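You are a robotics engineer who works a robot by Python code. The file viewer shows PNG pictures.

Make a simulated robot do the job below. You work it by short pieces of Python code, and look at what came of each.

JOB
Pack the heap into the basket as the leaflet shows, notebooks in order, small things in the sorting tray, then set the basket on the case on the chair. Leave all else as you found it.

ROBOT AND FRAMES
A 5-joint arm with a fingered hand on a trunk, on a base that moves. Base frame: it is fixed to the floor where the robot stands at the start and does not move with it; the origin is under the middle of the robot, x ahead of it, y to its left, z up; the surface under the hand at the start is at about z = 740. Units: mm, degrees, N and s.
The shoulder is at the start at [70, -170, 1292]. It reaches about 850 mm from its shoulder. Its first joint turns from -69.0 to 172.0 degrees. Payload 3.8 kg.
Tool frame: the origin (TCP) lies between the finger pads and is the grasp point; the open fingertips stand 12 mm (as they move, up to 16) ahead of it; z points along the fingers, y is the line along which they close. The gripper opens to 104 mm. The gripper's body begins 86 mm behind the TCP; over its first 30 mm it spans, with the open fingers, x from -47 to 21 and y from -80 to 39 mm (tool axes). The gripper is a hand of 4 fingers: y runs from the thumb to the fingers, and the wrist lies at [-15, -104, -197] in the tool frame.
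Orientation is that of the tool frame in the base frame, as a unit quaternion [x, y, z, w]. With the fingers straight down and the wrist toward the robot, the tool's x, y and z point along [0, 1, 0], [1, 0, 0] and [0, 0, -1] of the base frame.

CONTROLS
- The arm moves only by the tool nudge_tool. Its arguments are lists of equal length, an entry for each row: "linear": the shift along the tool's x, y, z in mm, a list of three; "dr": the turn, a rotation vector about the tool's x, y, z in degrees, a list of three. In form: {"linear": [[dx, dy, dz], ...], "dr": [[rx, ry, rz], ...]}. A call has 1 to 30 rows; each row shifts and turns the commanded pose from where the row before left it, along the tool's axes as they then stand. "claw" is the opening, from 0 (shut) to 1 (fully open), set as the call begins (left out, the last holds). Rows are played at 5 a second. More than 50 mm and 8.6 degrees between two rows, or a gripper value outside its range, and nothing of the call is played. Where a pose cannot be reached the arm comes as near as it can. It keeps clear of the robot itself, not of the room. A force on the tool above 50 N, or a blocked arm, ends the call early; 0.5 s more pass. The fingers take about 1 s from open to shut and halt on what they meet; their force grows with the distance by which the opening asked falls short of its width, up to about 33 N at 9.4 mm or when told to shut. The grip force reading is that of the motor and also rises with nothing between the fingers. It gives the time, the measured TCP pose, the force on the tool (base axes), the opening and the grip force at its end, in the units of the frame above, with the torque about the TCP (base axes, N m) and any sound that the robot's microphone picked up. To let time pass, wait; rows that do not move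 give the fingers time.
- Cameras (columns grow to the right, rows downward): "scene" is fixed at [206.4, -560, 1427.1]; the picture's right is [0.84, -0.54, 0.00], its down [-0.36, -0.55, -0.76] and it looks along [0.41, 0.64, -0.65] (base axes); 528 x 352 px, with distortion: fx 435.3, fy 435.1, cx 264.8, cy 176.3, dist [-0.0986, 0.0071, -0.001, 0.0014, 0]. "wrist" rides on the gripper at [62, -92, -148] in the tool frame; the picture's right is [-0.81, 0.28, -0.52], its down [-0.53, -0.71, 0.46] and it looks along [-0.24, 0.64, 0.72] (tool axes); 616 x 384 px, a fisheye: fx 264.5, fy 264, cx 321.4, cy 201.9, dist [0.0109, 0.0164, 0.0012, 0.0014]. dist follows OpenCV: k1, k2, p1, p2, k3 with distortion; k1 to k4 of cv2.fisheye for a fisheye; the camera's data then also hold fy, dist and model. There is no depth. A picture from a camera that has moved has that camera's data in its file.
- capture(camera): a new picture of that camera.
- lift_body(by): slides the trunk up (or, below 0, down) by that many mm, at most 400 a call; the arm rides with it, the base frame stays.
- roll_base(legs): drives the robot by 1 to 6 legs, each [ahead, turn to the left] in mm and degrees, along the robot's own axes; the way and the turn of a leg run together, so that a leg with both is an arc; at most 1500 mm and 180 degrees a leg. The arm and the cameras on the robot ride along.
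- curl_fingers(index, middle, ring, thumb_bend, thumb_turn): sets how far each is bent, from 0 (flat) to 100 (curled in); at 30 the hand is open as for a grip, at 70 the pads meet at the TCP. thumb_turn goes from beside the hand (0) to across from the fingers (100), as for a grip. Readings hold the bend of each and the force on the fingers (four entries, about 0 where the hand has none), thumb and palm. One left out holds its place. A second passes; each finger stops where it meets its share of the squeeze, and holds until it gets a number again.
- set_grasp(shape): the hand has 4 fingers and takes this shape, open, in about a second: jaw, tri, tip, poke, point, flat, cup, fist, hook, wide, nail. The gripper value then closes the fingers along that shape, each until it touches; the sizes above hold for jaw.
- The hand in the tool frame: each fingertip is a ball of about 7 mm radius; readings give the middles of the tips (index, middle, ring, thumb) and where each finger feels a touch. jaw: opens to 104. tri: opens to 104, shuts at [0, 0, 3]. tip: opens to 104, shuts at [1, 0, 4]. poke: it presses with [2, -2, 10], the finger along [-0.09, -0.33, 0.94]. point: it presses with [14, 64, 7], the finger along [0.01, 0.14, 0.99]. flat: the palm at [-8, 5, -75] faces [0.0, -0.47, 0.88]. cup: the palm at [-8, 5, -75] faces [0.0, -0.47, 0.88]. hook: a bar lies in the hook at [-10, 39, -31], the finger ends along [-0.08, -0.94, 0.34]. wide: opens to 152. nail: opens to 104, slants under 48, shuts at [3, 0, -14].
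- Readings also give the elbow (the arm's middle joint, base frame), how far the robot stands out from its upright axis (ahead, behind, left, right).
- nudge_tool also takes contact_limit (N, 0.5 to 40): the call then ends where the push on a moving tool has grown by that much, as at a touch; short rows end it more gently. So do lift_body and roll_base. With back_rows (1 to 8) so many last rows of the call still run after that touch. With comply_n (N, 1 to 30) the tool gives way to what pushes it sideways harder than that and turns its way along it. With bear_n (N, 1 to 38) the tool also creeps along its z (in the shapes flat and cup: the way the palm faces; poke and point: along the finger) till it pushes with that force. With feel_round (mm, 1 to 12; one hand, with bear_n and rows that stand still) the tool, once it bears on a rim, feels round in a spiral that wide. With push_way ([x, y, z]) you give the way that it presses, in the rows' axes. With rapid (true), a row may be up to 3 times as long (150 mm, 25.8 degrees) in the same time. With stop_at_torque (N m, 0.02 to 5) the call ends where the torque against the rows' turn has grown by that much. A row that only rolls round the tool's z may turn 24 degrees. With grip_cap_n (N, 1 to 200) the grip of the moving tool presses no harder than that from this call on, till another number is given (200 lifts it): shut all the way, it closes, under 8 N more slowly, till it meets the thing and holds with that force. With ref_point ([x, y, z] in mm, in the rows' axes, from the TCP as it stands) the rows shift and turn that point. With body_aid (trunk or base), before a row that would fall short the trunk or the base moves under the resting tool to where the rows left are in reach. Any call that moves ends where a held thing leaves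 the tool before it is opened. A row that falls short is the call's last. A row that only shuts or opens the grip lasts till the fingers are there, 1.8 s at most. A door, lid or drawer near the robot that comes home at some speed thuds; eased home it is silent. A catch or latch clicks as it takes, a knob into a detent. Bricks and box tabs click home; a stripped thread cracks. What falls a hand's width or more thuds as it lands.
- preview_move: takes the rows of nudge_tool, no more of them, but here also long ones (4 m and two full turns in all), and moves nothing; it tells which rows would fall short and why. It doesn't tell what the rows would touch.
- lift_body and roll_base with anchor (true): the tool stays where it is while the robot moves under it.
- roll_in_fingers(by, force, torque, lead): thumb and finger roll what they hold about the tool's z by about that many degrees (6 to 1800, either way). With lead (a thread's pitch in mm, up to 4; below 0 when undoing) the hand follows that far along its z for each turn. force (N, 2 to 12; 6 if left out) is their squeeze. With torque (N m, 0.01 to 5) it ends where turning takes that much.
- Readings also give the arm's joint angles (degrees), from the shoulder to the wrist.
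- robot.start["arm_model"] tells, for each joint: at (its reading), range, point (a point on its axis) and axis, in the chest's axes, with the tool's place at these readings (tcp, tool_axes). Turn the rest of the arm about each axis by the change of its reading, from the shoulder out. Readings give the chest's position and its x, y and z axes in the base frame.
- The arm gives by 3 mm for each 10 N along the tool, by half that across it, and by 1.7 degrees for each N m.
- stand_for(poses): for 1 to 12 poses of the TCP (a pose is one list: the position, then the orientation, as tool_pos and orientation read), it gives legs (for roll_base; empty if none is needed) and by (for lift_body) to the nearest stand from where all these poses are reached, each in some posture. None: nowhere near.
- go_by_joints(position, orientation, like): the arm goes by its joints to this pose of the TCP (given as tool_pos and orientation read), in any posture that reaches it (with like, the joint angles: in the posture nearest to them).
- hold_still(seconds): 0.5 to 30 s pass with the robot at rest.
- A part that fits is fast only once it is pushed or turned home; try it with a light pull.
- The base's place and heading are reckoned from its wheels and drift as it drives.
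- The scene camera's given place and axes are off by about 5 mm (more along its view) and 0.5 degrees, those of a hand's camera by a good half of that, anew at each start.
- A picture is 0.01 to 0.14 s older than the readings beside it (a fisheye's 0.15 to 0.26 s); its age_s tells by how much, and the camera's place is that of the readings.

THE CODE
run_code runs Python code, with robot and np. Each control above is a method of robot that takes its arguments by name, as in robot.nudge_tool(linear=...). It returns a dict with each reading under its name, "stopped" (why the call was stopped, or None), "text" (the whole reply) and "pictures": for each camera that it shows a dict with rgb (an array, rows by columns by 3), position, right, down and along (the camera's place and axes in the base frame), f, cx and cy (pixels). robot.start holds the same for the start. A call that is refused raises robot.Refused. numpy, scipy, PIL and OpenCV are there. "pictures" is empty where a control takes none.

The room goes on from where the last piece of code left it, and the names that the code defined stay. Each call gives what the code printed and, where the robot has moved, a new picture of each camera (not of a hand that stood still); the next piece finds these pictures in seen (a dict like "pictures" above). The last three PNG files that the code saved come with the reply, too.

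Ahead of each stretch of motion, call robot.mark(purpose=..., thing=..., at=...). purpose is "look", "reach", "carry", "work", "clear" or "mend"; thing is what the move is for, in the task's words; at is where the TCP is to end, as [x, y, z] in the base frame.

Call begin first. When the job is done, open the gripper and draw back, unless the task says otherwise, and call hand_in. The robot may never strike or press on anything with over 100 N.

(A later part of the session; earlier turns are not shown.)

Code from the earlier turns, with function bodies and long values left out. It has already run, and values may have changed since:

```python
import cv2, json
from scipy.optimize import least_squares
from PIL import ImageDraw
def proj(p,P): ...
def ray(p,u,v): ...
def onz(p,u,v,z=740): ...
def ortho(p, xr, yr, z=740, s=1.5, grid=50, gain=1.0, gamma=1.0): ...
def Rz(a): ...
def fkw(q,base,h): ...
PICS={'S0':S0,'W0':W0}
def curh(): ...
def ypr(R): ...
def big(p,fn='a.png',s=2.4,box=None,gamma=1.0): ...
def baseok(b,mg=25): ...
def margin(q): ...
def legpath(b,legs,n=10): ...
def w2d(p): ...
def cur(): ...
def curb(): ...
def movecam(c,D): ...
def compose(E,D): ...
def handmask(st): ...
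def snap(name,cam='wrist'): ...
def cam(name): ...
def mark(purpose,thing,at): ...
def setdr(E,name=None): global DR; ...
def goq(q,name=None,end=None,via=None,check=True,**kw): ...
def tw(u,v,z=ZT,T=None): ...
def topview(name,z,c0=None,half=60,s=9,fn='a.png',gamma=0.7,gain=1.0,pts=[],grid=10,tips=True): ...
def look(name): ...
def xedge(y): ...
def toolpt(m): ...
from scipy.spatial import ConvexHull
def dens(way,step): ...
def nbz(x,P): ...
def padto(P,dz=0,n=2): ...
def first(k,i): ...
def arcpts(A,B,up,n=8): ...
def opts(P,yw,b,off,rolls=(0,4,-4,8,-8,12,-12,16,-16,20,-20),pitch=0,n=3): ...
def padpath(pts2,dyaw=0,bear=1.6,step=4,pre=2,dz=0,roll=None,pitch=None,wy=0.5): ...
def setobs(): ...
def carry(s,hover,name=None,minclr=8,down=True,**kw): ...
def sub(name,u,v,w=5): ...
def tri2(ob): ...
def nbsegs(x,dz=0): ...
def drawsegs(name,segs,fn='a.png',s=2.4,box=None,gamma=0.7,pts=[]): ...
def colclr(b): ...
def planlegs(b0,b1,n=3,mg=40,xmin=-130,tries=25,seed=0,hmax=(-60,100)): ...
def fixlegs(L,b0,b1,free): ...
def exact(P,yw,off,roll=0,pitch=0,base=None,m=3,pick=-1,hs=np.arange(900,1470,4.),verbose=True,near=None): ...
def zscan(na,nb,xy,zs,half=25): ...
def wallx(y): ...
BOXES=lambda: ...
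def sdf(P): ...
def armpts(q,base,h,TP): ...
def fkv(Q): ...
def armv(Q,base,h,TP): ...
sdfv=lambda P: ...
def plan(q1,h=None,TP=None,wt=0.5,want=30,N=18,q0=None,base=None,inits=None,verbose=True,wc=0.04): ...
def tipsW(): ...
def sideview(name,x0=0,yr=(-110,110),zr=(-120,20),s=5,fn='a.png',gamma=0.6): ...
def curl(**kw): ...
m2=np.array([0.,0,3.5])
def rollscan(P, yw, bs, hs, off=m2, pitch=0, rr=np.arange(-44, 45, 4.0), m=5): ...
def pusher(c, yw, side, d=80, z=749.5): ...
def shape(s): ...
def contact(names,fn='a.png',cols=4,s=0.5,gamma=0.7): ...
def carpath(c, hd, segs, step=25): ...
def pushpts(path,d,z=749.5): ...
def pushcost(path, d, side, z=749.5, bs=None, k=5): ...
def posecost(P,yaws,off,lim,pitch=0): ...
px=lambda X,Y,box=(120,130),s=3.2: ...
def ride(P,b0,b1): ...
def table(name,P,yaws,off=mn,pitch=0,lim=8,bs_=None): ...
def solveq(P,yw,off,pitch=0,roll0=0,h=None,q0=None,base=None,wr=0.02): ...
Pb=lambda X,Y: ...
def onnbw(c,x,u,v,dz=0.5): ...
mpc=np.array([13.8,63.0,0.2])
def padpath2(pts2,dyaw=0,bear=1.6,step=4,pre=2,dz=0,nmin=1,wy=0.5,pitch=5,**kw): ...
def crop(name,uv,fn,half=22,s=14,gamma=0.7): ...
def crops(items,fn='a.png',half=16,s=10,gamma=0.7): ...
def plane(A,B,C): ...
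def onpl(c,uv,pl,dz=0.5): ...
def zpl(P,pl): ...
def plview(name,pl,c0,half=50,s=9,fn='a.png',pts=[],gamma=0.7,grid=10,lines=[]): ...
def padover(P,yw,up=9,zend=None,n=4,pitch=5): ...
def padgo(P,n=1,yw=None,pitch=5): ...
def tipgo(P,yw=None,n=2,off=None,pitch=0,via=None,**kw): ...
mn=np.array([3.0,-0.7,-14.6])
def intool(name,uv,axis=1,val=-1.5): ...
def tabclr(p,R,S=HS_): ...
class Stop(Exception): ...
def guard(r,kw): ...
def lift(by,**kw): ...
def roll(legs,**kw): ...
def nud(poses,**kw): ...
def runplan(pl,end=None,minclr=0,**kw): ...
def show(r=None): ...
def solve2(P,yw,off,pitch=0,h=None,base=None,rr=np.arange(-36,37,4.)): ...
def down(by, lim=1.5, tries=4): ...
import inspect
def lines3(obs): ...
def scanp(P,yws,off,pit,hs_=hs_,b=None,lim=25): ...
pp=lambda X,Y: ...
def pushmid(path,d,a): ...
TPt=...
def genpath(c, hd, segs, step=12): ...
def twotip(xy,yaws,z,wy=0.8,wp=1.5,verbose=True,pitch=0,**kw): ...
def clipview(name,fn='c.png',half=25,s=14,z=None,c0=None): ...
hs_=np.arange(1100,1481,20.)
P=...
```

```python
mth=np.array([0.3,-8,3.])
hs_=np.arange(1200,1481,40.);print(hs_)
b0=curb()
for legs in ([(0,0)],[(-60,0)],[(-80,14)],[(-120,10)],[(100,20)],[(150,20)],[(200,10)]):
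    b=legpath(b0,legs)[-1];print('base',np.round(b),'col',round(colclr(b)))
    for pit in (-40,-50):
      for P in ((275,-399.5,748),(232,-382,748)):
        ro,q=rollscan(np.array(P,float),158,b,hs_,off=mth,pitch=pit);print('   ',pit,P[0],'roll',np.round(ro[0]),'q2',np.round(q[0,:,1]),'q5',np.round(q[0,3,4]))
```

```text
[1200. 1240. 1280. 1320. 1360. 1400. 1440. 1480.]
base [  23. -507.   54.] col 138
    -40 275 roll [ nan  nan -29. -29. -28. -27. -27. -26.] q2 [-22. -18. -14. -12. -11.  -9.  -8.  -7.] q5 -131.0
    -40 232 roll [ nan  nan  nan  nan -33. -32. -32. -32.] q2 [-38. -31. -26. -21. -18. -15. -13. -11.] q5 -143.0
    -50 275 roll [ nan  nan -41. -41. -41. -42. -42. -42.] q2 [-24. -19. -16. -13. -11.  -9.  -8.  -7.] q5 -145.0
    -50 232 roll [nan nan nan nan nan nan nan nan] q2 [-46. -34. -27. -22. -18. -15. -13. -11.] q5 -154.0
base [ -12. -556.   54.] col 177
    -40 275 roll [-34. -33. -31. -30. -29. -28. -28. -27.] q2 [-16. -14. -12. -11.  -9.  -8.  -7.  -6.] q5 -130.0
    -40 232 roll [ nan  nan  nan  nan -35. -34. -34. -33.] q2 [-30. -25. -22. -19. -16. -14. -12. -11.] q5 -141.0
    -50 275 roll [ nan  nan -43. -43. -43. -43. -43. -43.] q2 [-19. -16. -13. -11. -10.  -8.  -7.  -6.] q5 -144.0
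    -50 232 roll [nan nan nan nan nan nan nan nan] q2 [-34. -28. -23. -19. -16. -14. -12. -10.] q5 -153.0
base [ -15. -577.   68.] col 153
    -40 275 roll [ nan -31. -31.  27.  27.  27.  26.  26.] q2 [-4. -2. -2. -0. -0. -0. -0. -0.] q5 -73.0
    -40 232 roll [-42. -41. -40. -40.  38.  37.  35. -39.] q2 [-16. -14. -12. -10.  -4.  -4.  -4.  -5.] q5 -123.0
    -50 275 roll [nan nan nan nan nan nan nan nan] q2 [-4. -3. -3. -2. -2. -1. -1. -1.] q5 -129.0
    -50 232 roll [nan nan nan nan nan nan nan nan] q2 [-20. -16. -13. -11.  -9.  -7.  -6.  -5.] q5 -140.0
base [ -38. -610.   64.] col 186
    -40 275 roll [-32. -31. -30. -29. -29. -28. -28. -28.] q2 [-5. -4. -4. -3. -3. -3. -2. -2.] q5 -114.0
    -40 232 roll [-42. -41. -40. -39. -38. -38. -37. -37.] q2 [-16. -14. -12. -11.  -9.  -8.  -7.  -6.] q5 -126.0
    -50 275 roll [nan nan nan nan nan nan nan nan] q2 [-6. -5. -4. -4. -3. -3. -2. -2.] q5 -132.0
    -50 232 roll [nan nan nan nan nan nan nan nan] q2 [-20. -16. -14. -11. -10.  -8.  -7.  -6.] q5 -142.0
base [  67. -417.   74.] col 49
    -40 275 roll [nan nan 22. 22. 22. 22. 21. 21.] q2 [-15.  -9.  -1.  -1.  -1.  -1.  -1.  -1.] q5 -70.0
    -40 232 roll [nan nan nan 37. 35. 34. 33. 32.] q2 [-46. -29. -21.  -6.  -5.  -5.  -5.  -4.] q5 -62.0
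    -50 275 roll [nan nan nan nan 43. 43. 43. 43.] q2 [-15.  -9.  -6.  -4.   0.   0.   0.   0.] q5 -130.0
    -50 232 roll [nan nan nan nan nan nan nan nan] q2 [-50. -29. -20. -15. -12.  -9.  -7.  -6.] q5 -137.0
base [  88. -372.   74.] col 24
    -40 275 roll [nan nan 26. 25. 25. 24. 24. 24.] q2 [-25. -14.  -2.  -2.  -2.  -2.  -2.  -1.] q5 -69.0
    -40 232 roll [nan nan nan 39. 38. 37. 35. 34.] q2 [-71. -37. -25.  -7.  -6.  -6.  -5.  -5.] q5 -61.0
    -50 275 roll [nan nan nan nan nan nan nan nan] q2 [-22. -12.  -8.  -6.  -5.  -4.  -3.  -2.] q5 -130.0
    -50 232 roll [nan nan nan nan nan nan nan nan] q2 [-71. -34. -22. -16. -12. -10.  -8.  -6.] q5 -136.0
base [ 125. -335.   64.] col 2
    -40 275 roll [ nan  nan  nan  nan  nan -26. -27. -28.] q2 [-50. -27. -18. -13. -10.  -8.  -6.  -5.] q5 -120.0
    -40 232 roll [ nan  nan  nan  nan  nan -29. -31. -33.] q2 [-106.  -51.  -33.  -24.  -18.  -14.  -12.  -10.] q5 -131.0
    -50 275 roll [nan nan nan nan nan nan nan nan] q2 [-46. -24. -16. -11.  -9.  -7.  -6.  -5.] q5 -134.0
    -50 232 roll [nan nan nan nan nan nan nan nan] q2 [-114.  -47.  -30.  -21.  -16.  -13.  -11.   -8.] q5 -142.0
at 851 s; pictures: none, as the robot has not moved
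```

```python
mix=np.array([0.8,7,3.5])
def solvez(P,zdir,off,h,base,seeds=None,mg=6):
    # tool point off at P, tool z along zdir; spin free
    zdir=np.array(zdir,float)/np.linalg.norm(zdir);out=[]
    def f(q):
        p,R=fkw(q,base,h);return np.r_[p+R@off-P,(R[:,2]-zdir)*57,max(0,mg-margin(q))*3]
    for s in (seeds or [(0,40,60,-40,60),(0,40,60,40,60),(0,40,60,-60,130),(0,40,60,60,-60),(0,40,60,-40,-60)]):
        r=least_squares(f,np.array(s,float),max_nfev=60)
        if r.cost<0.5 and r.x[2]>15 and not any(np.abs(r.x-o).max()<2 for o in out): out.append(r.x)
    return out
SM=tw(18.5,23,752)
for b in ((-150,-140,-15),(-150,-200,-8),(-150,-260,0),(-150,-260,-15),(-150,-330,-10),(-150,-330,-25)):
    b=np.array(b,float);print('base',b,baseok(b))
    hs_=np.array([1000,1100,1200,1300,1400.])
    for yw in (-22,-10):
        ro,q=rollscan(np.array([232,-385,748.]),yw,b,hs_,off=mix,pitch=45);print('   yaw',yw,'roll',np.round(ro[0]),'q2',np.round(q[0,:,1]),'q4',np.round(q[0,:,3]))
    for az in (5,27):
        zd=[np.sin(np.radians(40))*np.cos(np.radians(az)),np.sin(np.radians(40))*np.sin(np.radians(az)),-np.cos(np.radians(40))]
        for h in (1200,1350):
            print('   rel az',az,h,[(np.round(q).astype(int).tolist(),np.round(ypr(fkw(q,b,h)[1])).astype(int).tolist()) for q in solvez(SM,zd,np.array([0.5,0,10.]),h,b)])
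```

```text
base [-150. -140.  -15.] True
   yaw -22 roll [nan  5.  7.  8.  9.] q2 [-62.  -8.  -4.  -2.  -1.] q4 [ 30. -17.   2.  22.  49.]
   yaw -10 roll [ nan -13.  -9.  -7.  -6.] q2 [-19. -13.  -6.  -3.  -2.] q4 [-109.  -15.    2.   21.   47.]
   rel az 5 1200 []
   rel az 5 1350 [([34, 22, 24, -34, 110], [-116, -24, 33])]
   rel az 27 1200 []
   rel az 27 1350 []
base [-150. -200.   -8.] True
   yaw -22 roll [nan nan 14. 16. 18.] q2 [ nan -50.  -6.  -3.  -2.] q4 [nan  5.  7. 26. 53.]
   yaw -10 roll [nan nan -2.  1.  2.] q2 [-72. -41.  -8.  -4.  -2.] q4 [121.   6.   5.  23.  47.]
   rel az 5 1200 [([-2, 38, 92, -53, 109], [-88, -2, 40]), ([-8, 43, 79, -2, 69], [-39, 31, 26])]
   rel az 5 1350 [([12, 27, 32, 21, 60], [-52, 24, 33]), ([14, 25, 54, -47, 123], [-115, -23, 34])]
   rel az 27 1200 []
   rel az 27 1350 []
base [-150. -260.    0.] True
   yaw -22 roll [nan nan 23. 26. 28.] q2 [ nan -57.  -7.  -3.  -2.] q4 [nan 16. 13. 32. 61.]
   yaw -10 roll [nan nan  7. 11. 12.] q2 [ nan -50. -10.  -4.  -2.] q4 [nan 19.  8. 26. 51.]
   rel az 5 1200 [([-12, 43, 103, -67, 130], [-95, -9, 39]), ([-20, 52, 76, 25, 46], [13, 40, -5])]
   rel az 5 1350 [([1, 30, 36, 35, 46], [-25, 36, 19]), ([1, 28, 70, -55, 137], [-116, -23, 33])]
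   rel az 27 1200 [([-23, 54, 94, -23, 112], [-55, 6, 40]), ([-21, 53, 78, 16, 78], [-20, 30, 28])]
   rel az 27 1350 []
base [-150. -260.  -15.] True
   yaw -22 roll [nan nan nan nan 10.] q2 [ nan -58. -44. -32. -12.] q4 [nan 51. 25.  5. 55.]
   yaw -10 roll [nan nan nan nan -5.] q2 [ nan -55. -39. -26. -13.] q4 [nan 62. 33. 24. 53.]
   rel az 5 1200 [([16, 19, 91, -89, 125], [-126, -29, 29]), ([-3, 27, 91, -22, 61], [-53, 24, 33])]
   rel az 5 1350 [([9, 17, 47, 12, 50], [-52, 24, 33]), ([21, 14, 55, -64, 133], [-139, -34, 22])]
   rel az 27 1200 []
   rel az 27 1350 []
base [-150. -330.  -10.] True
   yaw -22 roll [nan nan nan nan 17.] q2 [ nan -62. -49.  nan -14.] q4 [nan 61. 33. nan 65.]
   yaw -10 roll [nan nan nan nan  1.] q2 [ nan -57. -45. -32. -16.] q4 [nan 65. 43. 26. 58.]
   rel az 5 1200 [([-12, 29, 97, -11, 48], [-30, 35, 22]), ([11, 17, 100, -98, 137], [-133, -32, 25])]
   rel az 5 1350 [([0, 17, 56, 17, 40], [-36, 32, 25]), ([13, 13, 69, -72, 143], [-144, -36, 20])]
   rel az 27 1200 []
   rel az 27 1350 [([3, 16, 73, -43, 98], [-87, -19, 36]), ([0, 17, 71, -28, 85], [-72, -7, 39])]
base [-150. -330.  -25.] True
   yaw -22 roll [nan nan nan nan nan] q2 [ nan -58. -49.  nan  nan] q4 [nan 78. 63. nan nan]
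   yaw -10 roll [nan nan nan nan nan] q2 [ nan -50. -46.  nan  nan] q4 [nan 84. 71. nan nan]
   rel az 5 1200 [([1, 4, 96, -29, 39], [-56, 22, 34]), ([28, 1, 81, -105, 147], [-170, -40, 3])]
   rel az 5 1350 [([9, 3, 54, 5, 37], [-56, 22, 34]), ([30, 0, 48, -73, 147], [-170, -40, 3])]
   rel az 27 1200 [([10, 4, 97, -64, 71], [-78, -12, 38])]
   rel az 27 1350 [([12, 3, 63, -30, 67], [-75, -10, 39]), ([28, 2, 50, -69, 117], [-136, -39, 11])]
at 851 s; pictures: none, as the robot has not moved
```

```python
REDP=np.array([(252,-473),(376,-636),(260,-723),(136,-560)],float);OVER=[REDP]
def colclr(b):
    B=Rz(b[2])[:2,:2];c=np.array([(-50,-140),(-50,140),(-180,-140),(-180,140),(-115,-140),(-115,140),(-50,-70),(-50,0),(-50,70)])@B.T+b[:2];d=(xedge(c[:,1])-4-c[:,0]).min()
    for Pg in OVER:
        e=np.roll(Pg,-1,0)-Pg;n=np.c_[-e[:,1],e[:,0]];n/=np.linalg.norm(n,axis=1)[:,None];n*=np.sign(((Pg-Pg.mean(0))*n).sum(1))[:,None]
        d=min(d,((c[:,None]-Pg[None])*n[None]).sum(2).max(1).min())
    return d
print(colclr(curb()))
for b in ((-86,-98,-18),(-95,-120,-16),(-100,-105,-17)):
    b=np.array(b,float)
    for P in ((277,-400,748),(232,-382,748)):
        ro,q=rollscan(np.array(P,float),-22,b,np.array([1250,1300,1350.]),off=mix,pitch=45);print(b,P[0],np.round(ro[0]),np.round(q[0]).tolist())
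B2=np.array([-95,-105,-17.])
L=planlegs(curb(),B2,n=3,mg=45,xmin=-160,hmax=(-100,100),tries=20)
```

```text
64.34672991549833
[-86. -98. -18.] 277 [7. 6. 5.] [[-24.0, 5.0, 95.0, 11.0, 9.0], [-20.0, 4.0, 81.0, 21.0, 8.0], [-14.0, 3.0, 64.0, 32.0, 7.0]]
[-86. -98. -18.] 232 [8. 6. 6.] [[-31.0, 5.0, 98.0, 15.0, 10.0], [-27.0, 4.0, 85.0, 24.0, 8.0], [-20.0, 3.0, 68.0, 35.0, 7.0]]
[ -95. -120.  -16.] 277 [9. 8. 8.] [[-25.0, 3.0, 95.0, 12.0, 9.0], [-20.0, 3.0, 81.0, 21.0, 8.0], [-14.0, 2.0, 64.0, 33.0, 7.0]]
[ -95. -120.  -16.] 232 [9. 8. 8.] [[-32.0, 3.0, 99.0, 16.0, 9.0], [-27.0, 2.0, 85.0, 25.0, 8.0], [-21.0, 2.0, 68.0, 35.0, 7.0]]
[-100. -105.  -17.] 277 [8. 7. 6.] [[-23.0, 4.0, 94.0, 11.0, 9.0], [-19.0, 3.0, 80.0, 21.0, 8.0], [-12.0, 2.0, 63.0, 32.0, 7.0]]
[-100. -105.  -17.] 232 [8. 7. 7.] [[-30.0, 4.0, 98.0, 14.0, 9.0], [-25.0, 3.0, 84.0, 24.0, 8.0], [-19.0, 2.0, 67.0, 34.0, 7.0]]
legs [[175.4, -71.6], [-264.3, -69.4], [-208.5, 69.7]] cost 4.75 via [[179.0, -455.0, -17.0], [26.0, -259.0, -87.0], [-95.0, -105.0, -17.0]] col 45
at 851 s; pictures: none, as the robot has not moved
```

```python
B2=np.array([-130,-205,0.])
for P in ((277,-400,748),(232,-382,748)):
    ro,q=rollscan(np.array(P,float),-22,B2,np.array([1200,1250,1300,1350.]),off=mix,pitch=45);print(P[0],np.round(ro[0]),np.round(q[0]).tolist())
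for b in (B2,B2+[100,0,0],B2+[230,0,0]):
  for az,ln in ((10,40),(27,40),(207,35)):
    zd=[np.sin(np.radians(ln))*np.cos(np.radians(az)),np.sin(np.radians(ln))*np.sin(np.radians(az)),-np.cos(np.radians(ln))]
    for h in (1200,1300):
        print(b[0],'rel az',az,h,[(np.round(q).astype(int).tolist(),np.round(ypr(fkw(q,b,h)[1])).astype(int).tolist()) for q in solvez(SM,zd,np.array([0.5,0,10.]),h,b)])
L=planlegs(curb(),B2,n=3,mg=45,xmin=-160,hmax=(-100,100),tries=20)
```

```text
277 [38. 34. 31. 29.] [[-30.0, 15.0, 100.0, 20.0, 39.0], [-27.0, 11.0, 89.0, 26.0, 33.0], [-22.0, 8.0, 75.0, 34.0, 29.0], [-15.0, 6.0, 57.0, 44.0, 26.0]]
232 [38. 34. 31. 30.] [[-37.0, 12.0, 103.0, 23.0, 35.0], [-33.0, 8.0, 92.0, 29.0, 30.0], [-28.0, 6.0, 78.0, 36.0, 27.0], [-21.0, 4.0, 61.0, 46.0, 25.0]]
-130.0 rel az 10 1200 [([-23, 55, 97, -45, 132], [-82, -1, 40]), ([-18, 54, 64, 35, 55], [5, 40, 4])]
-130.0 rel az 10 1300 [([-10, 39, 77, -40, 125], [-92, -10, 39]), ([-6, 39, 46, 31, 61], [-27, 34, 23])]
-130.0 rel az 27 1200 [([-27, 61, 88, -16, 123], [-58, 4, 40]), ([-20, 56, 67, 25, 82], [-22, 29, 29])]
-130.0 rel az 27 1300 []
-130.0 rel az 207 1200 [([19, 35, 76, -89, 14], [-38, -16, -31])]
-130.0 rel az 207 1300 [([21, 30, 55, -69, 7], [-30, -21, -29])]
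-30.0 rel az 10 1200 [([-31, 61, 59, 60, 34], [42, 35, -20])]
-30.0 rel az 10 1300 [([-30, 48, 90, -41, 147], [-98, -14, 38]), ([-17, 43, 42, 53, 49], [-4, 39, 9])]
-30.0 rel az 27 1200 [([-28, 59, 54, 61, 57], [16, 39, 7])]
-30.0 rel az 27 1300 [([-33, 51, 82, -18, 133], [-75, -10, 39]), ([-20, 45, 47, 43, 73], [-25, 27, 31])]
-30.0 rel az 207 1200 [([-1, 43, 96, -98, 38], [-52, -8, -34])]
-30.0 rel az 207 1300 [([-1, 36, 80, -77, 27], [-41, -15, -32])]
100.0 rel az 10 1200 [([-60, 75, 62, 72, -13], [90, 8, -39]), ([-54, 70, 58, 76, -2], [79, 17, -37])]
100.0 rel az 10 1300 [([-26, 43, 29, 77, 38], [14, 40, -2])]
100.0 rel az 27 1200 [([-40, 59, 44, 86, 35], [43, 39, -10])]
100.0 rel az 27 1300 [([-25, 44, 29, 74, 60], [-9, 34, 22])]
100.0 rel az 207 1200 [([-25, 51, 111, -108, 75], [-71, 6, -35])]
100.0 rel az 207 1300 [([-26, 44, 97, -79, 53], [-50, -9, -34])]
legs [[175.4, -71.6], [-298.8, -48.0], [-114.2, 65.3]] cost 4.29 via [[179.0, -455.0, -17.0], [-39.0, -263.0, -65.0], [-130.0, -205.0, -0.0]] col 45
at 851 s; pictures: none, as the robot has not moved
```

```python
B2=np.array([-115,-160,-8.])
L=planlegs(curb(),B2,n=3,mg=45,xmin=-160,hmax=(-100,100),tries=20)
qS,pS,RS=solve2((277,-400,748),-22,mix,pitch=45,h=1300,base=B2)
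pl=plan(qS,TP=TPt,want=40)
P=legpath(curb(),L,n=4);print([np.round(fkw(qS,b,curh())[0]).tolist() for b in P])
```

```text
legs [[175.4, -71.6], [-272.2, -59.0], [-166.0, 68.3]] cost 4.51 via [[179.0, -455.0, -17.0], [1.0, -265.0, -76.0], [-115.0, -160.0, -8.0]] col 45
solveq q [-21.   6.  79.  26.  19.] ypr [-22.   45.   19.5] err 0.0 m 29
plan h 1467 clear 26 (ends 16 124) arm 156 tilt 48.2 margin 22.3 cost [104, 104, 104] [(254, -461, 787, 68), (385, -389, 809, 64), (411, -366, 817, 59), (419, -348, 830, 55), (422, -333, 844, 53), (422, -319, 858, 51), (420, -305, 874, 48), (417, -291, 892, 44), (414, -278, 913, 40)]
[[414.0, -278.0, 913.0], [496.0, -378.0, 913.0], [544.0, -498.0, 913.0], [552.0, -627.0, 913.0], [520.0, -753.0, 913.0], [371.0, -802.0, 913.0], [215.0, -811.0, 913.0], [61.0, -780.0, 913.0], [-79.0, -711.0, 913.0], [40.0, -676.0, 913.0], [143.0, -609.0, 913.0], [222.0, -513.0, 913.0], [270.0, -399.0, 913.0]]
at 851 s; pictures: none, as the robot has not moved
```

```python
mark('reach','purple paper clip on the table',pS)
goq(qS)
shape('tip')
roll(L)
look('W218');snap('S218','scene')
im=ortho(cam('W218'),(180,620),(-680,-60),z=745,s=1.8,gamma=0.7);im.save('a.png')
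```

```text
t 852.9 p [ 414.3 -278.5  912.7] ypr [40.2 45.1 19.7] q [-21.5   6.1  79.1  26.7  19.6] h 1467.6 base [  23.2 -506.7   54.3] F [0.6, -0.1, 0.1] w 96.0 gf 0.1 ff [0.0, 0.0, 0.1, 0.0, 0.0, 0.0] 
t 853.8 p [ 414.1 -278.3  912.6] ypr [40.2 45.3 19.8] q [-21.5   6.   78.9  26.8  19.5] h 1467.6 base [  23.3 -506.8   54.3] F [0.8, 0.8, -0.1] w 92.9 gf 0.1 ff [0.1, 0.1, 0.0, 0.0, 0.1, 0.1] 
t 862.8 p [ 260.6 -391.6  911. ] ypr [-19.4  45.2  19.8] q [-21.5   6.   79.   26.9  19.5] h 1467.3 base [-133.5 -169.5   -5.3] F [0.3, -0.2, -0.3] w 99.2 gf 0.1 ff [0.1, 0.2, 0.1, 0.0, 0.0, 0.0]
at 863 s; pictures: scene, wrist, a.png
```

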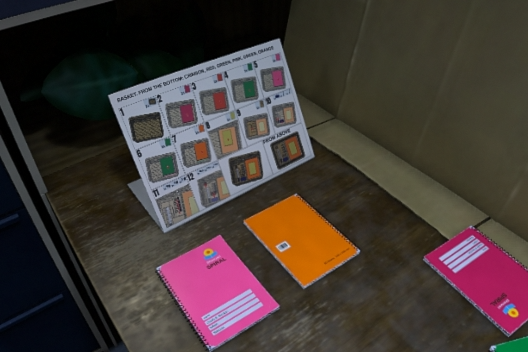

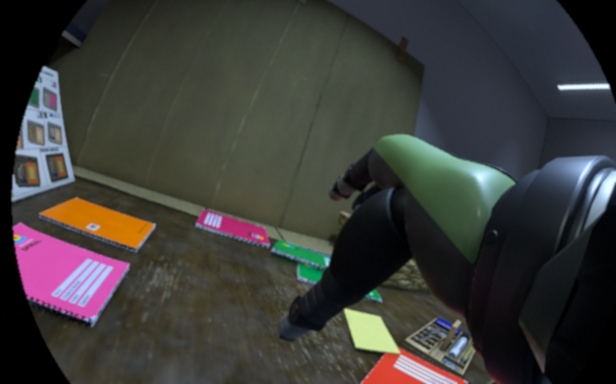

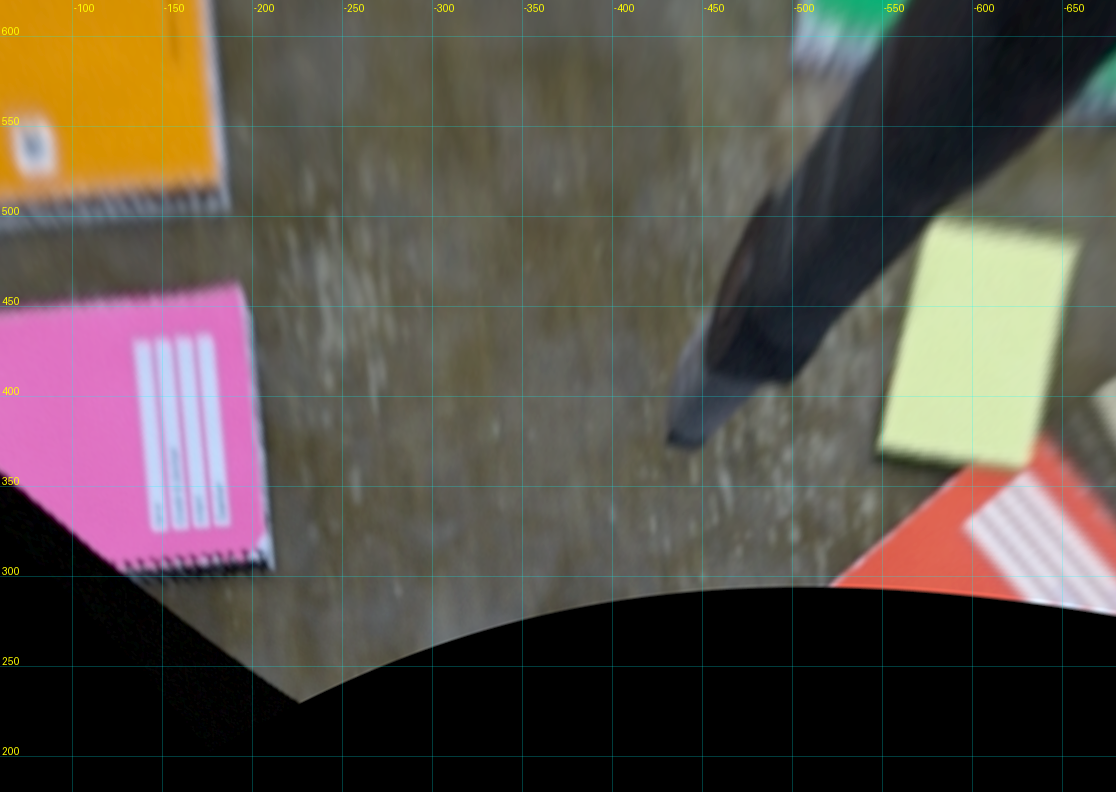

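```python
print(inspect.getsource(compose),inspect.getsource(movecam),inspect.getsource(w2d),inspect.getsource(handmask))
HUE={'pink':(300,332,0.3,90),'crimson':(322,350,0.5,50),'red':(350,378,0.5,50),'orange':(22,48,0.65,90),'green':(135,172,0.55,40),'card':(52,85,0.18,135)}
def colmask(c,col):
    hsv=cv2.cvtColor(c['rgb'].astype(np.float32)/255,cv2.COLOR_RGB2HSV);h0,h1,s,v=HUE[col];H=hsv[...,0]
    return (((H>=h0)&(H<=h1))|((H+360>=h0)&(H+360<=h1)))&(hsv[...,1]>s)&(hsv[...,2]*255>v)
OBJ={'pink':[386,-111.5,3.5,145.7,206.5,749.3,'pink'],'orange':[593,-94,3.2,146,203,749.3,'orange'],'crimson':[840,-364,1,145.7,206.5,751,'crimson'],
     'red':[256,-598,37,145.7,206.5,749.3,'red'],'card':[423,-605.5,-13,127,77,744,'card'],'g1':[751,-585,-19,145.7,206.5,756,'green'],'g2':[652,-631,-13,145.7,206.5,749.3,'green']}
def corners(o,dz=0):
    o=OBJ[o] if isinstance(o,str) else o;return np.array([np.r_[o[:2],o[5]+dz]+Rz(o[2])@[a*o[3]/2,b*o[4]/2,0] for a,b in ((1,1),(1,-1),(-1,-1),(-1,1))])
def outline(name,o,grow=45):
    c=cam(name);m=colmask(c,o[6]).astype(np.uint8);hm=PICS[name].get('mask');hm=np.zeros(m.shape,bool) if hm is None else hm
    yy_,xx_=np.mgrid[:m.shape[0],:m.shape[1]];bad=cv2.dilate(((c['rgb'].max(2)<9)&(np.hypot(xx_-321,yy_-202)>285)|(hm>0)).astype(np.uint8),np.ones((7,7),np.uint8))>0
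    cs,_=cv2.findContours(cv2.resize(m*255,None,fx=3,fy=3,interpolation=cv2.INTER_LINEAR)//128,cv2.RETR_EXTERNAL,cv2.CHAIN_APPROX_NONE);out=[]
    for k in cs:
        if len(k)<90: continue
        for u,v in (k[::5,0]-1)/3.:
            if u<2 or v<2 or u>m.shape[1]-3 or v>m.shape[0]-3 or bad[int(round(v)),int(round(u))]: continue
            d=ray(c,u,v)
            if d[2]>-0.03: continue
            P=onz(c,u,v,o[5]);a=Rz(-o[2])@(P-np.r_[o[:2],o[5]])
            if abs(a[0])<o[3]/2+grow and abs(a[1])<o[4]/2+grow: out.append([*P[:2],u,v])
    return np.array(out).reshape(-1,4)
def rectres(c,O,o,E=None):
    a=(O[:,:2]-o[:2])@Rz(o[2])[:2,:2];hw_=np.array([o[3],o[4]])/2;d=np.abs(a)-hw_;k=d.argmax(1);i=np.arange(len(a));n=np.zeros_like(a);n[i,k]=np.sign(a[i,k]);n=n@Rz(o[2])[:2,:2].T
    P=np.c_[O[:,:2],np.full(len(a),o[5])];t=np.c_[-n[:,1],n[:,0],0*k];u0=proj(c,P);dn=proj(c,P+np.c_[n,0*k])-u0;dt=proj(c,P+t)-u0
    sc=np.abs(dn[:,0]*dt[:,1]-dn[:,1]*dt[:,0])/np.linalg.norm(dt,axis=1);return (d[i,k]+0.6)*np.minimum(sc,1.2)
def drawobjs(name,names,fn='a.png',s=2.2,OS=None):
    c=cam(name);im=big(PICS[name],fn,s=s,gamma=0.75);d=ImageDraw.Draw(im)
    for n in names:
        C=corners(n)
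        for a,b in zip(C,np.roll(C,-1,0)): d.line([tuple(x) for x in (proj(c,a+(b-a)*np.linspace(0,1,9)[:,None])+.5)*s],fill='cyan')
        if OS and n in OS:
            for u,v in OS[n][:,2:]: d.point(((u+.5)*s,(v+.5)*s),fill='white')
    im.save(fn)
def reloc(name,names,apply=True,fn='a.png',grow=45):
    c=cam(name);OS={n:outline(name,OBJ[n],grow) for n in names};OS={n:O for n,O in OS.items() if len(O)>8};c0=np.concatenate(list(OS.values()))[:,:2].mean(0)
    def f(x):
        out=[]
        for n,O in OS.items():
            o=list(OBJ[n]);o[:2]=Rz(-x[2])[:2,:2]@(np.array(o[:2])-c0-x[:2])+c0;o[2]-=x[2];out.append(rectres(c,O,o))
        return np.concatenate(out+[x*[0.02,0.02,0.3]])
    x=np.zeros(3)
    for fs in (6,2,0.8): x=least_squares(f,x,loss='cauchy',f_scale=fs,diff_step=None,x_scale=[1,1,0.2]).x
    r=f(x);print('reloc shift',x,'at',c0,'inliers',{n:len(O) for n,O in OS.items()},round(np.mean(np.abs(r)<1.5),2))
    E=np.r_[c0+x[:2]-Rz(x[2])[:2,:2]@c0,x[2]]
    if apply: setdr(E,name);print('base',curb())
    drawobjs(name,names,fn,OS=OS);return E
def fitobj(name,n,fn='a.png',grow=45,z=None,apply=True):
    c=cam(name);o=list(OBJ[n])
    if z is not None: o[5]=z
    O=outline(name,o,grow);x0=np.array(o[:3],float);x=x0.copy()
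    for fs in (8,2,0.8): x=least_squares(lambda x:np.r_[rectres(c,O,list(x)+o[3:]),(x-x0)*[0.02,0.02,0.05]],x,loss='cauchy',f_scale=fs,x_scale=[1,1,0.4]).x
    r=rectres(c,O,list(x)+o[3:]);print(n,x,'moved',x-x0,'n',len(O),'inl',round(np.mean(np.abs(r)<1.5),2))
    if apply: OBJ[n]=list(x)+o[3:]
    if fn: drawobjs(name,[n],fn,OS={n:O})
    return x
fitobj('W206','pink',fn=None);fitobj('W209','orange',fn=None);fitobj('W202','red',fn=None);fitobj('W212','red',fn=None);fitobj('W212','card',fn=None);fitobj('W208','crimson',fn='b.png');fitobj('W203','crimson',fn=None,apply=False)
reloc('W218',['pink','orange','red','card','crimson'],apply=False)
```

```text
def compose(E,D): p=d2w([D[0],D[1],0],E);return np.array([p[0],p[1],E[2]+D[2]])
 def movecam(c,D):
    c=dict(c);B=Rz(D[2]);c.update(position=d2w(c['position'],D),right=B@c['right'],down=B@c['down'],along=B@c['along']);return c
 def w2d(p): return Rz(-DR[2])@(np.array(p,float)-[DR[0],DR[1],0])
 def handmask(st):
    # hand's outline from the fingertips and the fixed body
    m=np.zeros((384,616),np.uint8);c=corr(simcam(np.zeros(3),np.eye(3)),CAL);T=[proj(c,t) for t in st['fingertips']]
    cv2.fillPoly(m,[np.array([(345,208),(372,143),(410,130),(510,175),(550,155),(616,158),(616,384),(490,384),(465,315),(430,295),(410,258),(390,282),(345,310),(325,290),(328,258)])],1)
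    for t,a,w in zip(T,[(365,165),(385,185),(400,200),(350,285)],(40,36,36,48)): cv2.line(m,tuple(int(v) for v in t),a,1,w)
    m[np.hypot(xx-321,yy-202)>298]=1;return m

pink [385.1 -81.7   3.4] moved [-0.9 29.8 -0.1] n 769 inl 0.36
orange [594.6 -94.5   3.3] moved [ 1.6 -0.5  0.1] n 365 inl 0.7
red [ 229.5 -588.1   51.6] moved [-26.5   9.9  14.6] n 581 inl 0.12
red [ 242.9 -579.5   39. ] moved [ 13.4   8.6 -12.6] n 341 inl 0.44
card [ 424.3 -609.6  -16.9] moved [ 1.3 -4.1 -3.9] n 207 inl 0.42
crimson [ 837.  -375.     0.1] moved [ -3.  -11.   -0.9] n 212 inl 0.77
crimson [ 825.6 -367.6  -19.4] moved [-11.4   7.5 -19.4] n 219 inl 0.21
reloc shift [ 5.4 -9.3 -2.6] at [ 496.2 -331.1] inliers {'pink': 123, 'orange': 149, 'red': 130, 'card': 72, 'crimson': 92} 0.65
at 863 s; pictures: b.png, a.png
```

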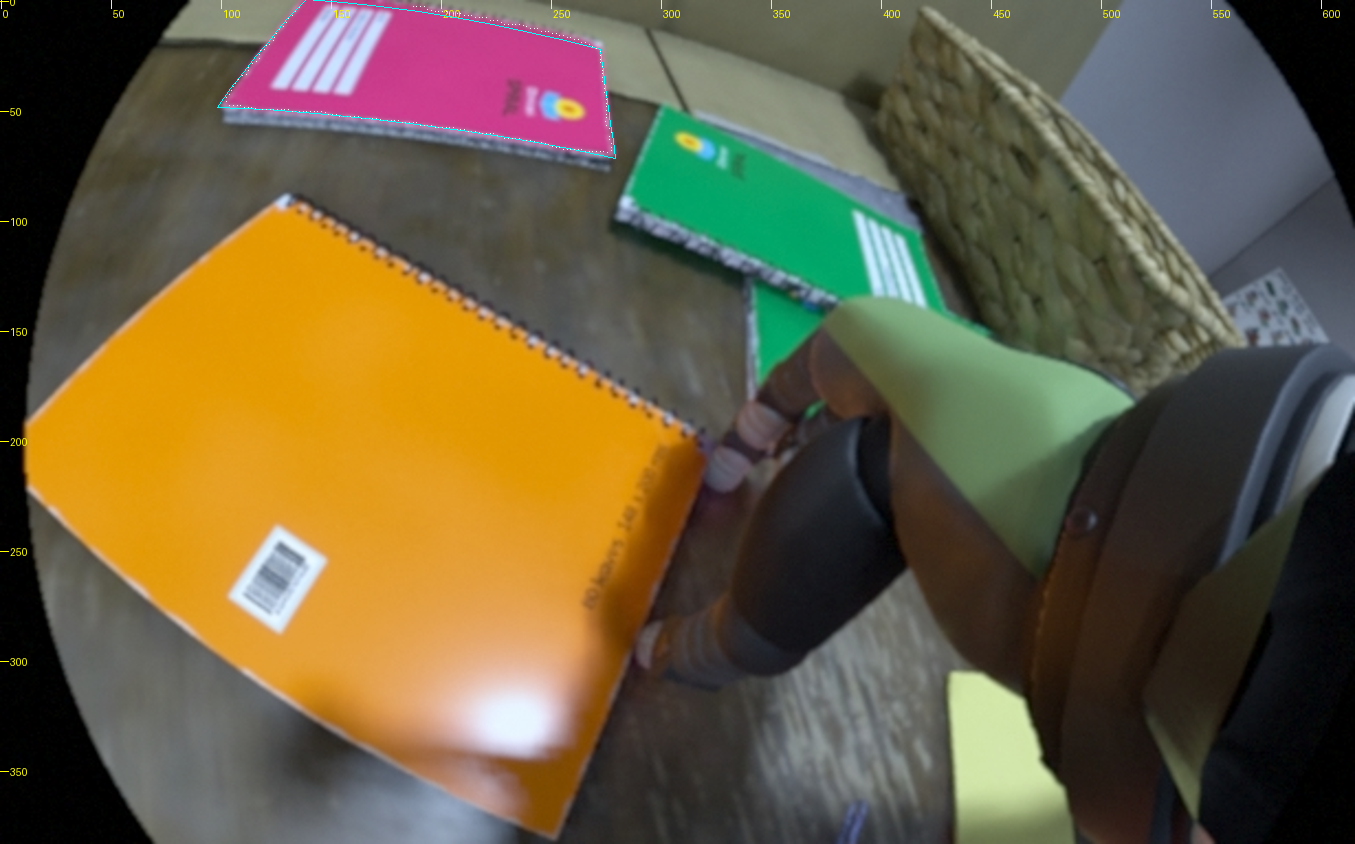

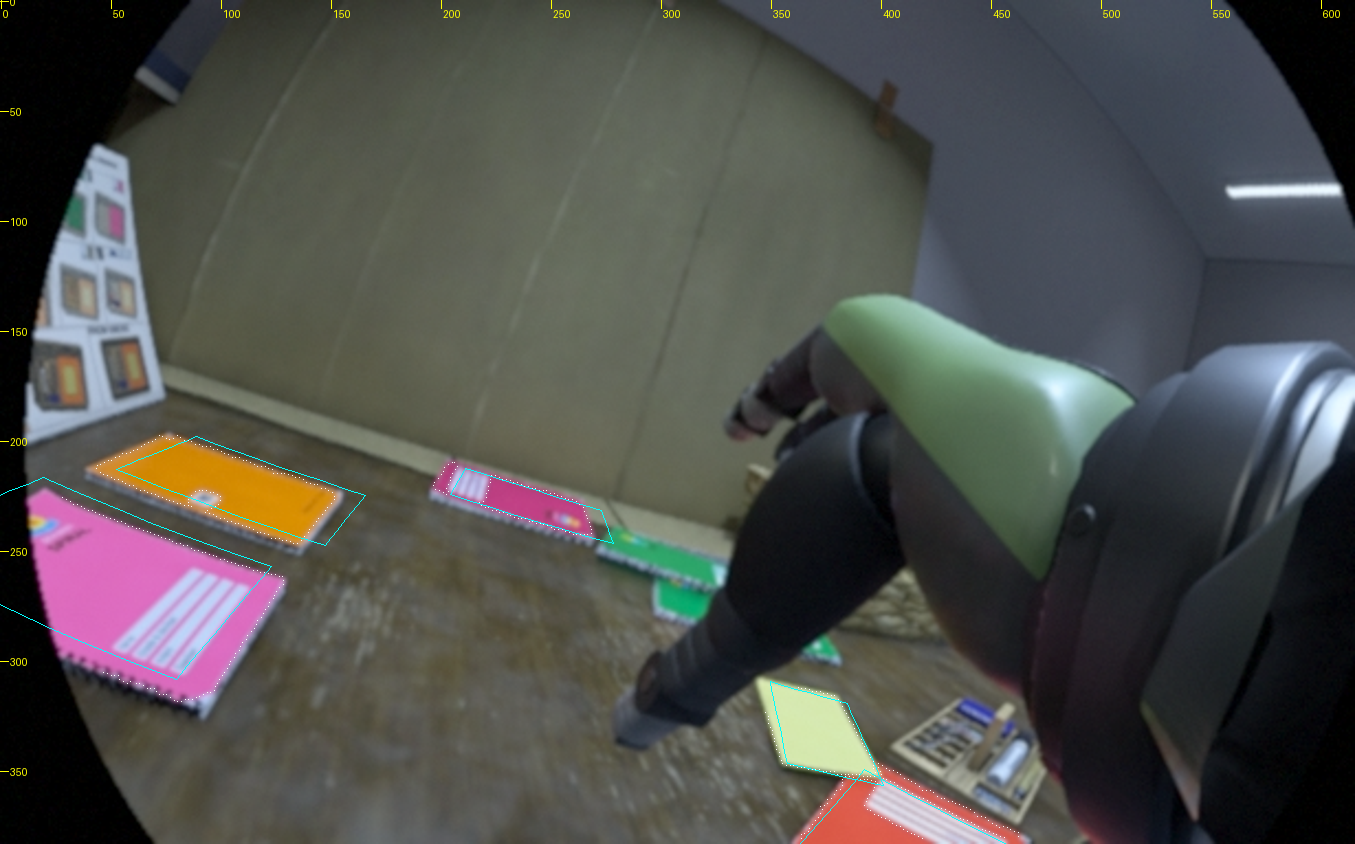

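```python
def outline(name,o,grow=45):
    c=cam(name);m=colmask(c,o[6]).astype(np.uint8);hm=PICS[name].get('mask');hm=np.zeros(m.shape,bool) if hm is None else hm
    bad=cv2.dilate((hm>0).astype(np.uint8),np.ones((5,5),np.uint8))>0;m=cv2.morphologyEx(m*(hm==0).astype(np.uint8),cv2.MORPH_OPEN,np.ones((3,3),np.uint8))
    cs,_=cv2.findContours(cv2.resize(m*255,None,fx=3,fy=3,interpolation=cv2.INTER_LINEAR)//128,cv2.RETR_EXTERNAL,cv2.CHAIN_APPROX_NONE);out=[]
    for k in cs:
        if len(k)<90: continue
        for u,v in (k[::5,0]-1)/3.:
            d=ray(c,u,v)
            if d[2]>-0.03: continue
            P=onz(c,u,v,o[5]);a=Rz(-o[2])@(P-np.r_[o[:2],o[5]])
            if abs(a[0])<o[3]/2+grow and abs(a[1])<o[4]/2+grow: out.append([*P[:2],u,v,u<2 or v<2 or u>m.shape[1]-3 or v>m.shape[0]-3 or bad[int(round(v)),int(round(u))],np.linalg.norm(P-c['position'])])
    out=np.array(out).reshape(-1,6)
    if len(out)<8: return out[:,:4]
    eq=ConvexHull(out[:,:2]).equations;dd=-(out[:,:2]@eq[:,:2].T+eq[:,2]).max(1)
    return out[(dd<1.5+out[:,5]/130)&(out[:,4]==0),:4]
OBJ['pink'][:3]=[386,-111.5,3.5];OBJ['red'][:3]=[256,-598,37];OBJ['card'][:3]=[427.5,-609.5,-15]
for nm in ('W206','W210','W215'): fitobj(nm,'pink',fn=None,apply=False,grow=20)
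for nm in ('W202','W210','W212','W214','W215','W217'): fitobj(nm,'red',fn=None,apply=False,grow=20)
for nm in ('W202','W210','W212'): fitobj(nm,'card',fn=None,apply=False,grow=20)
for nm in ('W207','W208','W190','W189'): fitobj(nm,'crimson',fn=None,apply=False,grow=15)
```

```text
pink [ 386.5 -111.3    3.7] moved [0.5 0.2 0.2] n 319 inl 0.79
pink [ 389.3 -109.3    3.6] moved [3.3 2.2 0.1] n 91 inl 0.98
pink [ 386.3 -112.8    3.7] moved [ 0.3 -1.3  0.2] n 98 inl 0.98
red [ 260.9 -599.3   39.8] moved [ 4.9 -1.3  2.8] n 158 inl 0.67
red [ 262.7 -603.8   39. ] moved [ 6.7 -5.8  2. ] n 172 inl 0.87
red [ 262.4 -603.4   39. ] moved [ 6.4 -5.4  2. ] n 178 inl 0.84
red [ 262.5 -604.8   39.3] moved [ 6.5 -6.8  2.3] n 208 inl 0.85
red [ 261.7 -604.    39.2] moved [ 5.7 -6.   2.2] n 230 inl 0.9
red [ 261.2 -602.4   38.9] moved [ 5.2 -4.4  1.9] n 144 inl 0.96
card [ 421.1 -609.8  -16.3] moved [-6.4 -0.3 -1.3] n 192 inl 0.76
card [ 424.8 -611.   -17.3] moved [-2.7 -1.5 -2.3] n 124 inl 0.65
card [ 424.1 -609.5  -16.9] moved [-3.4  0.  -1.9] n 141 inl 0.65
crimson [ 835.2 -372.4    0.3] moved [-1.8  2.6  0.2] n 130 inl 0.69
crimson [ 837.  -375.     0.1] moved [-0.  0. -0.] n 203 inl 0.79
crimson [ 835.8 -374.7   -0.6] moved [-1.3  0.3 -0.7] n 127 inl 0.84
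crimson [ 837.3 -373.5    0.3] moved [0.3 1.5 0.2] n 149 inl 0.59
at 863 s; pictures: none, as the robot has not moved
```

```python
OBJ['pink'][:3]=[386.5,-111.5,3.7];OBJ['red'][:3]=[262,-603.5,39.1];OBJ['card'][:3]=[423.5,-610,-16.8];OBJ['crimson'][:3]=[836.5,-374,0.1]
OVER=[corners('red')[:,:2]]
reloc('W218',['pink','orange','red','card','crimson'],grow=30)
print(toolpt(mix),ypr(cur()[1]))
```

```text
reloc shift [  9.6 -14.6  -1.8] at [ 501.1 -299.6] inliers {'pink': 125, 'orange': 121, 'red': 60, 'card': 74, 'crimson': 66} 0.81
base [-119.5 -164.4   -7.1]
[ 274.8 -399.7  914. ] [-21.2  45.2  19.8]
at 863 s; pictures: a.png
```

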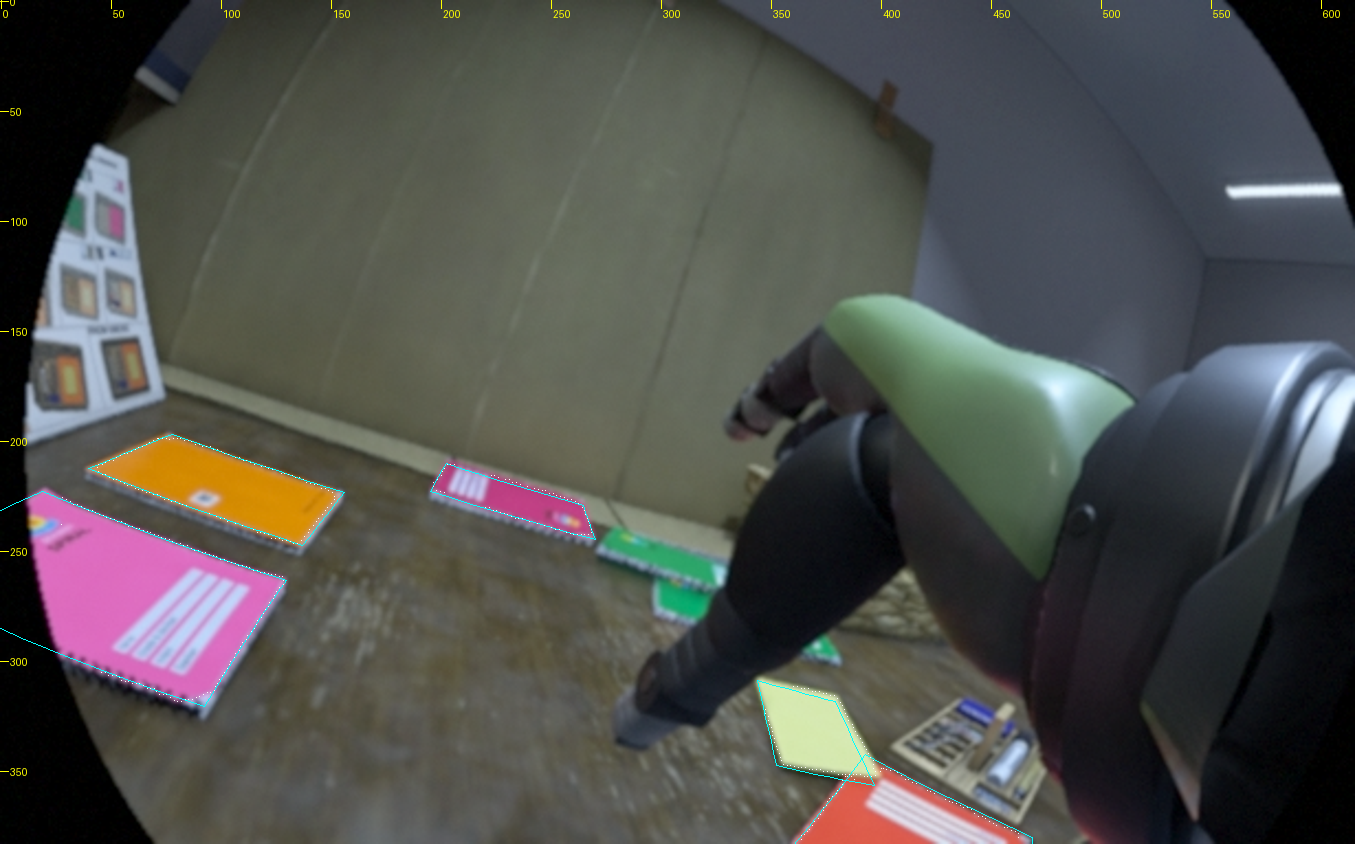

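```python
curl(index=68,thumb_bend=10)
print(tipsW())
lift(-95)
look('W219');big(PICS['W219'],'a.png',s=2.2,gamma=0.7);topview('W219',741,c0=(260,-398),half=50,s=8,fn='c.png',tips=False,pts=[tipsW()[0],tipsW()[3]]);print(tipsW(),cam('W219')['position'])
```

```text
t 864.6 p [ 267.5 -399.2  911.2] ypr [-21.2  45.2  19.8] q [-21.5   6.   79.   26.9  19.5] h 1467.3 base [-119.4 -164.5   -7.1] F [0.3, -0.9, 0.0] w 100.1 gf 0.0 ff [0.1, 0.0, 0.0, 0.0, 0.0, 0.0] 
    ['mean force: [0.07, -0.03, -0.04]']
   tips [[7.2, 46.2, 6.1], [-9.3, -4.1, -47.1], [-24.9, -7.2, -54.9], [-1.3, -68.8, -2.1]] bend [38.0, 93.0, 95.0, 27.0, 97.0]
[[ 303.2 -403.6  941.7]
 [ 228.6 -410.5  937.3]
 [ 218.9 -425.4  936.6]
 [ 220.6 -383.   863.5]]
t 866.3 p [ 266.7 -398.4  816.5] ypr [-21.2  45.2  19.8] q [-21.6   6.   79.   26.8  19.5] h 1371.9 base [-118.9 -163.3   -7.1] F [-1.5, 0.2, 0.2] w 85.6 gf 0.0 ff [0.0, 0.1, 0.0, 0.0, 0.0, 0.0] 
[[ 286.  -395.9  826.1]
 [ 228.1 -410.   842.3]
 [ 218.4 -424.8  841.6]
 [ 214.  -381.1  765.9]] [  97.2 -324.1  863.7]
at 867 s; pictures: scene, wrist, a.png, c.png
```

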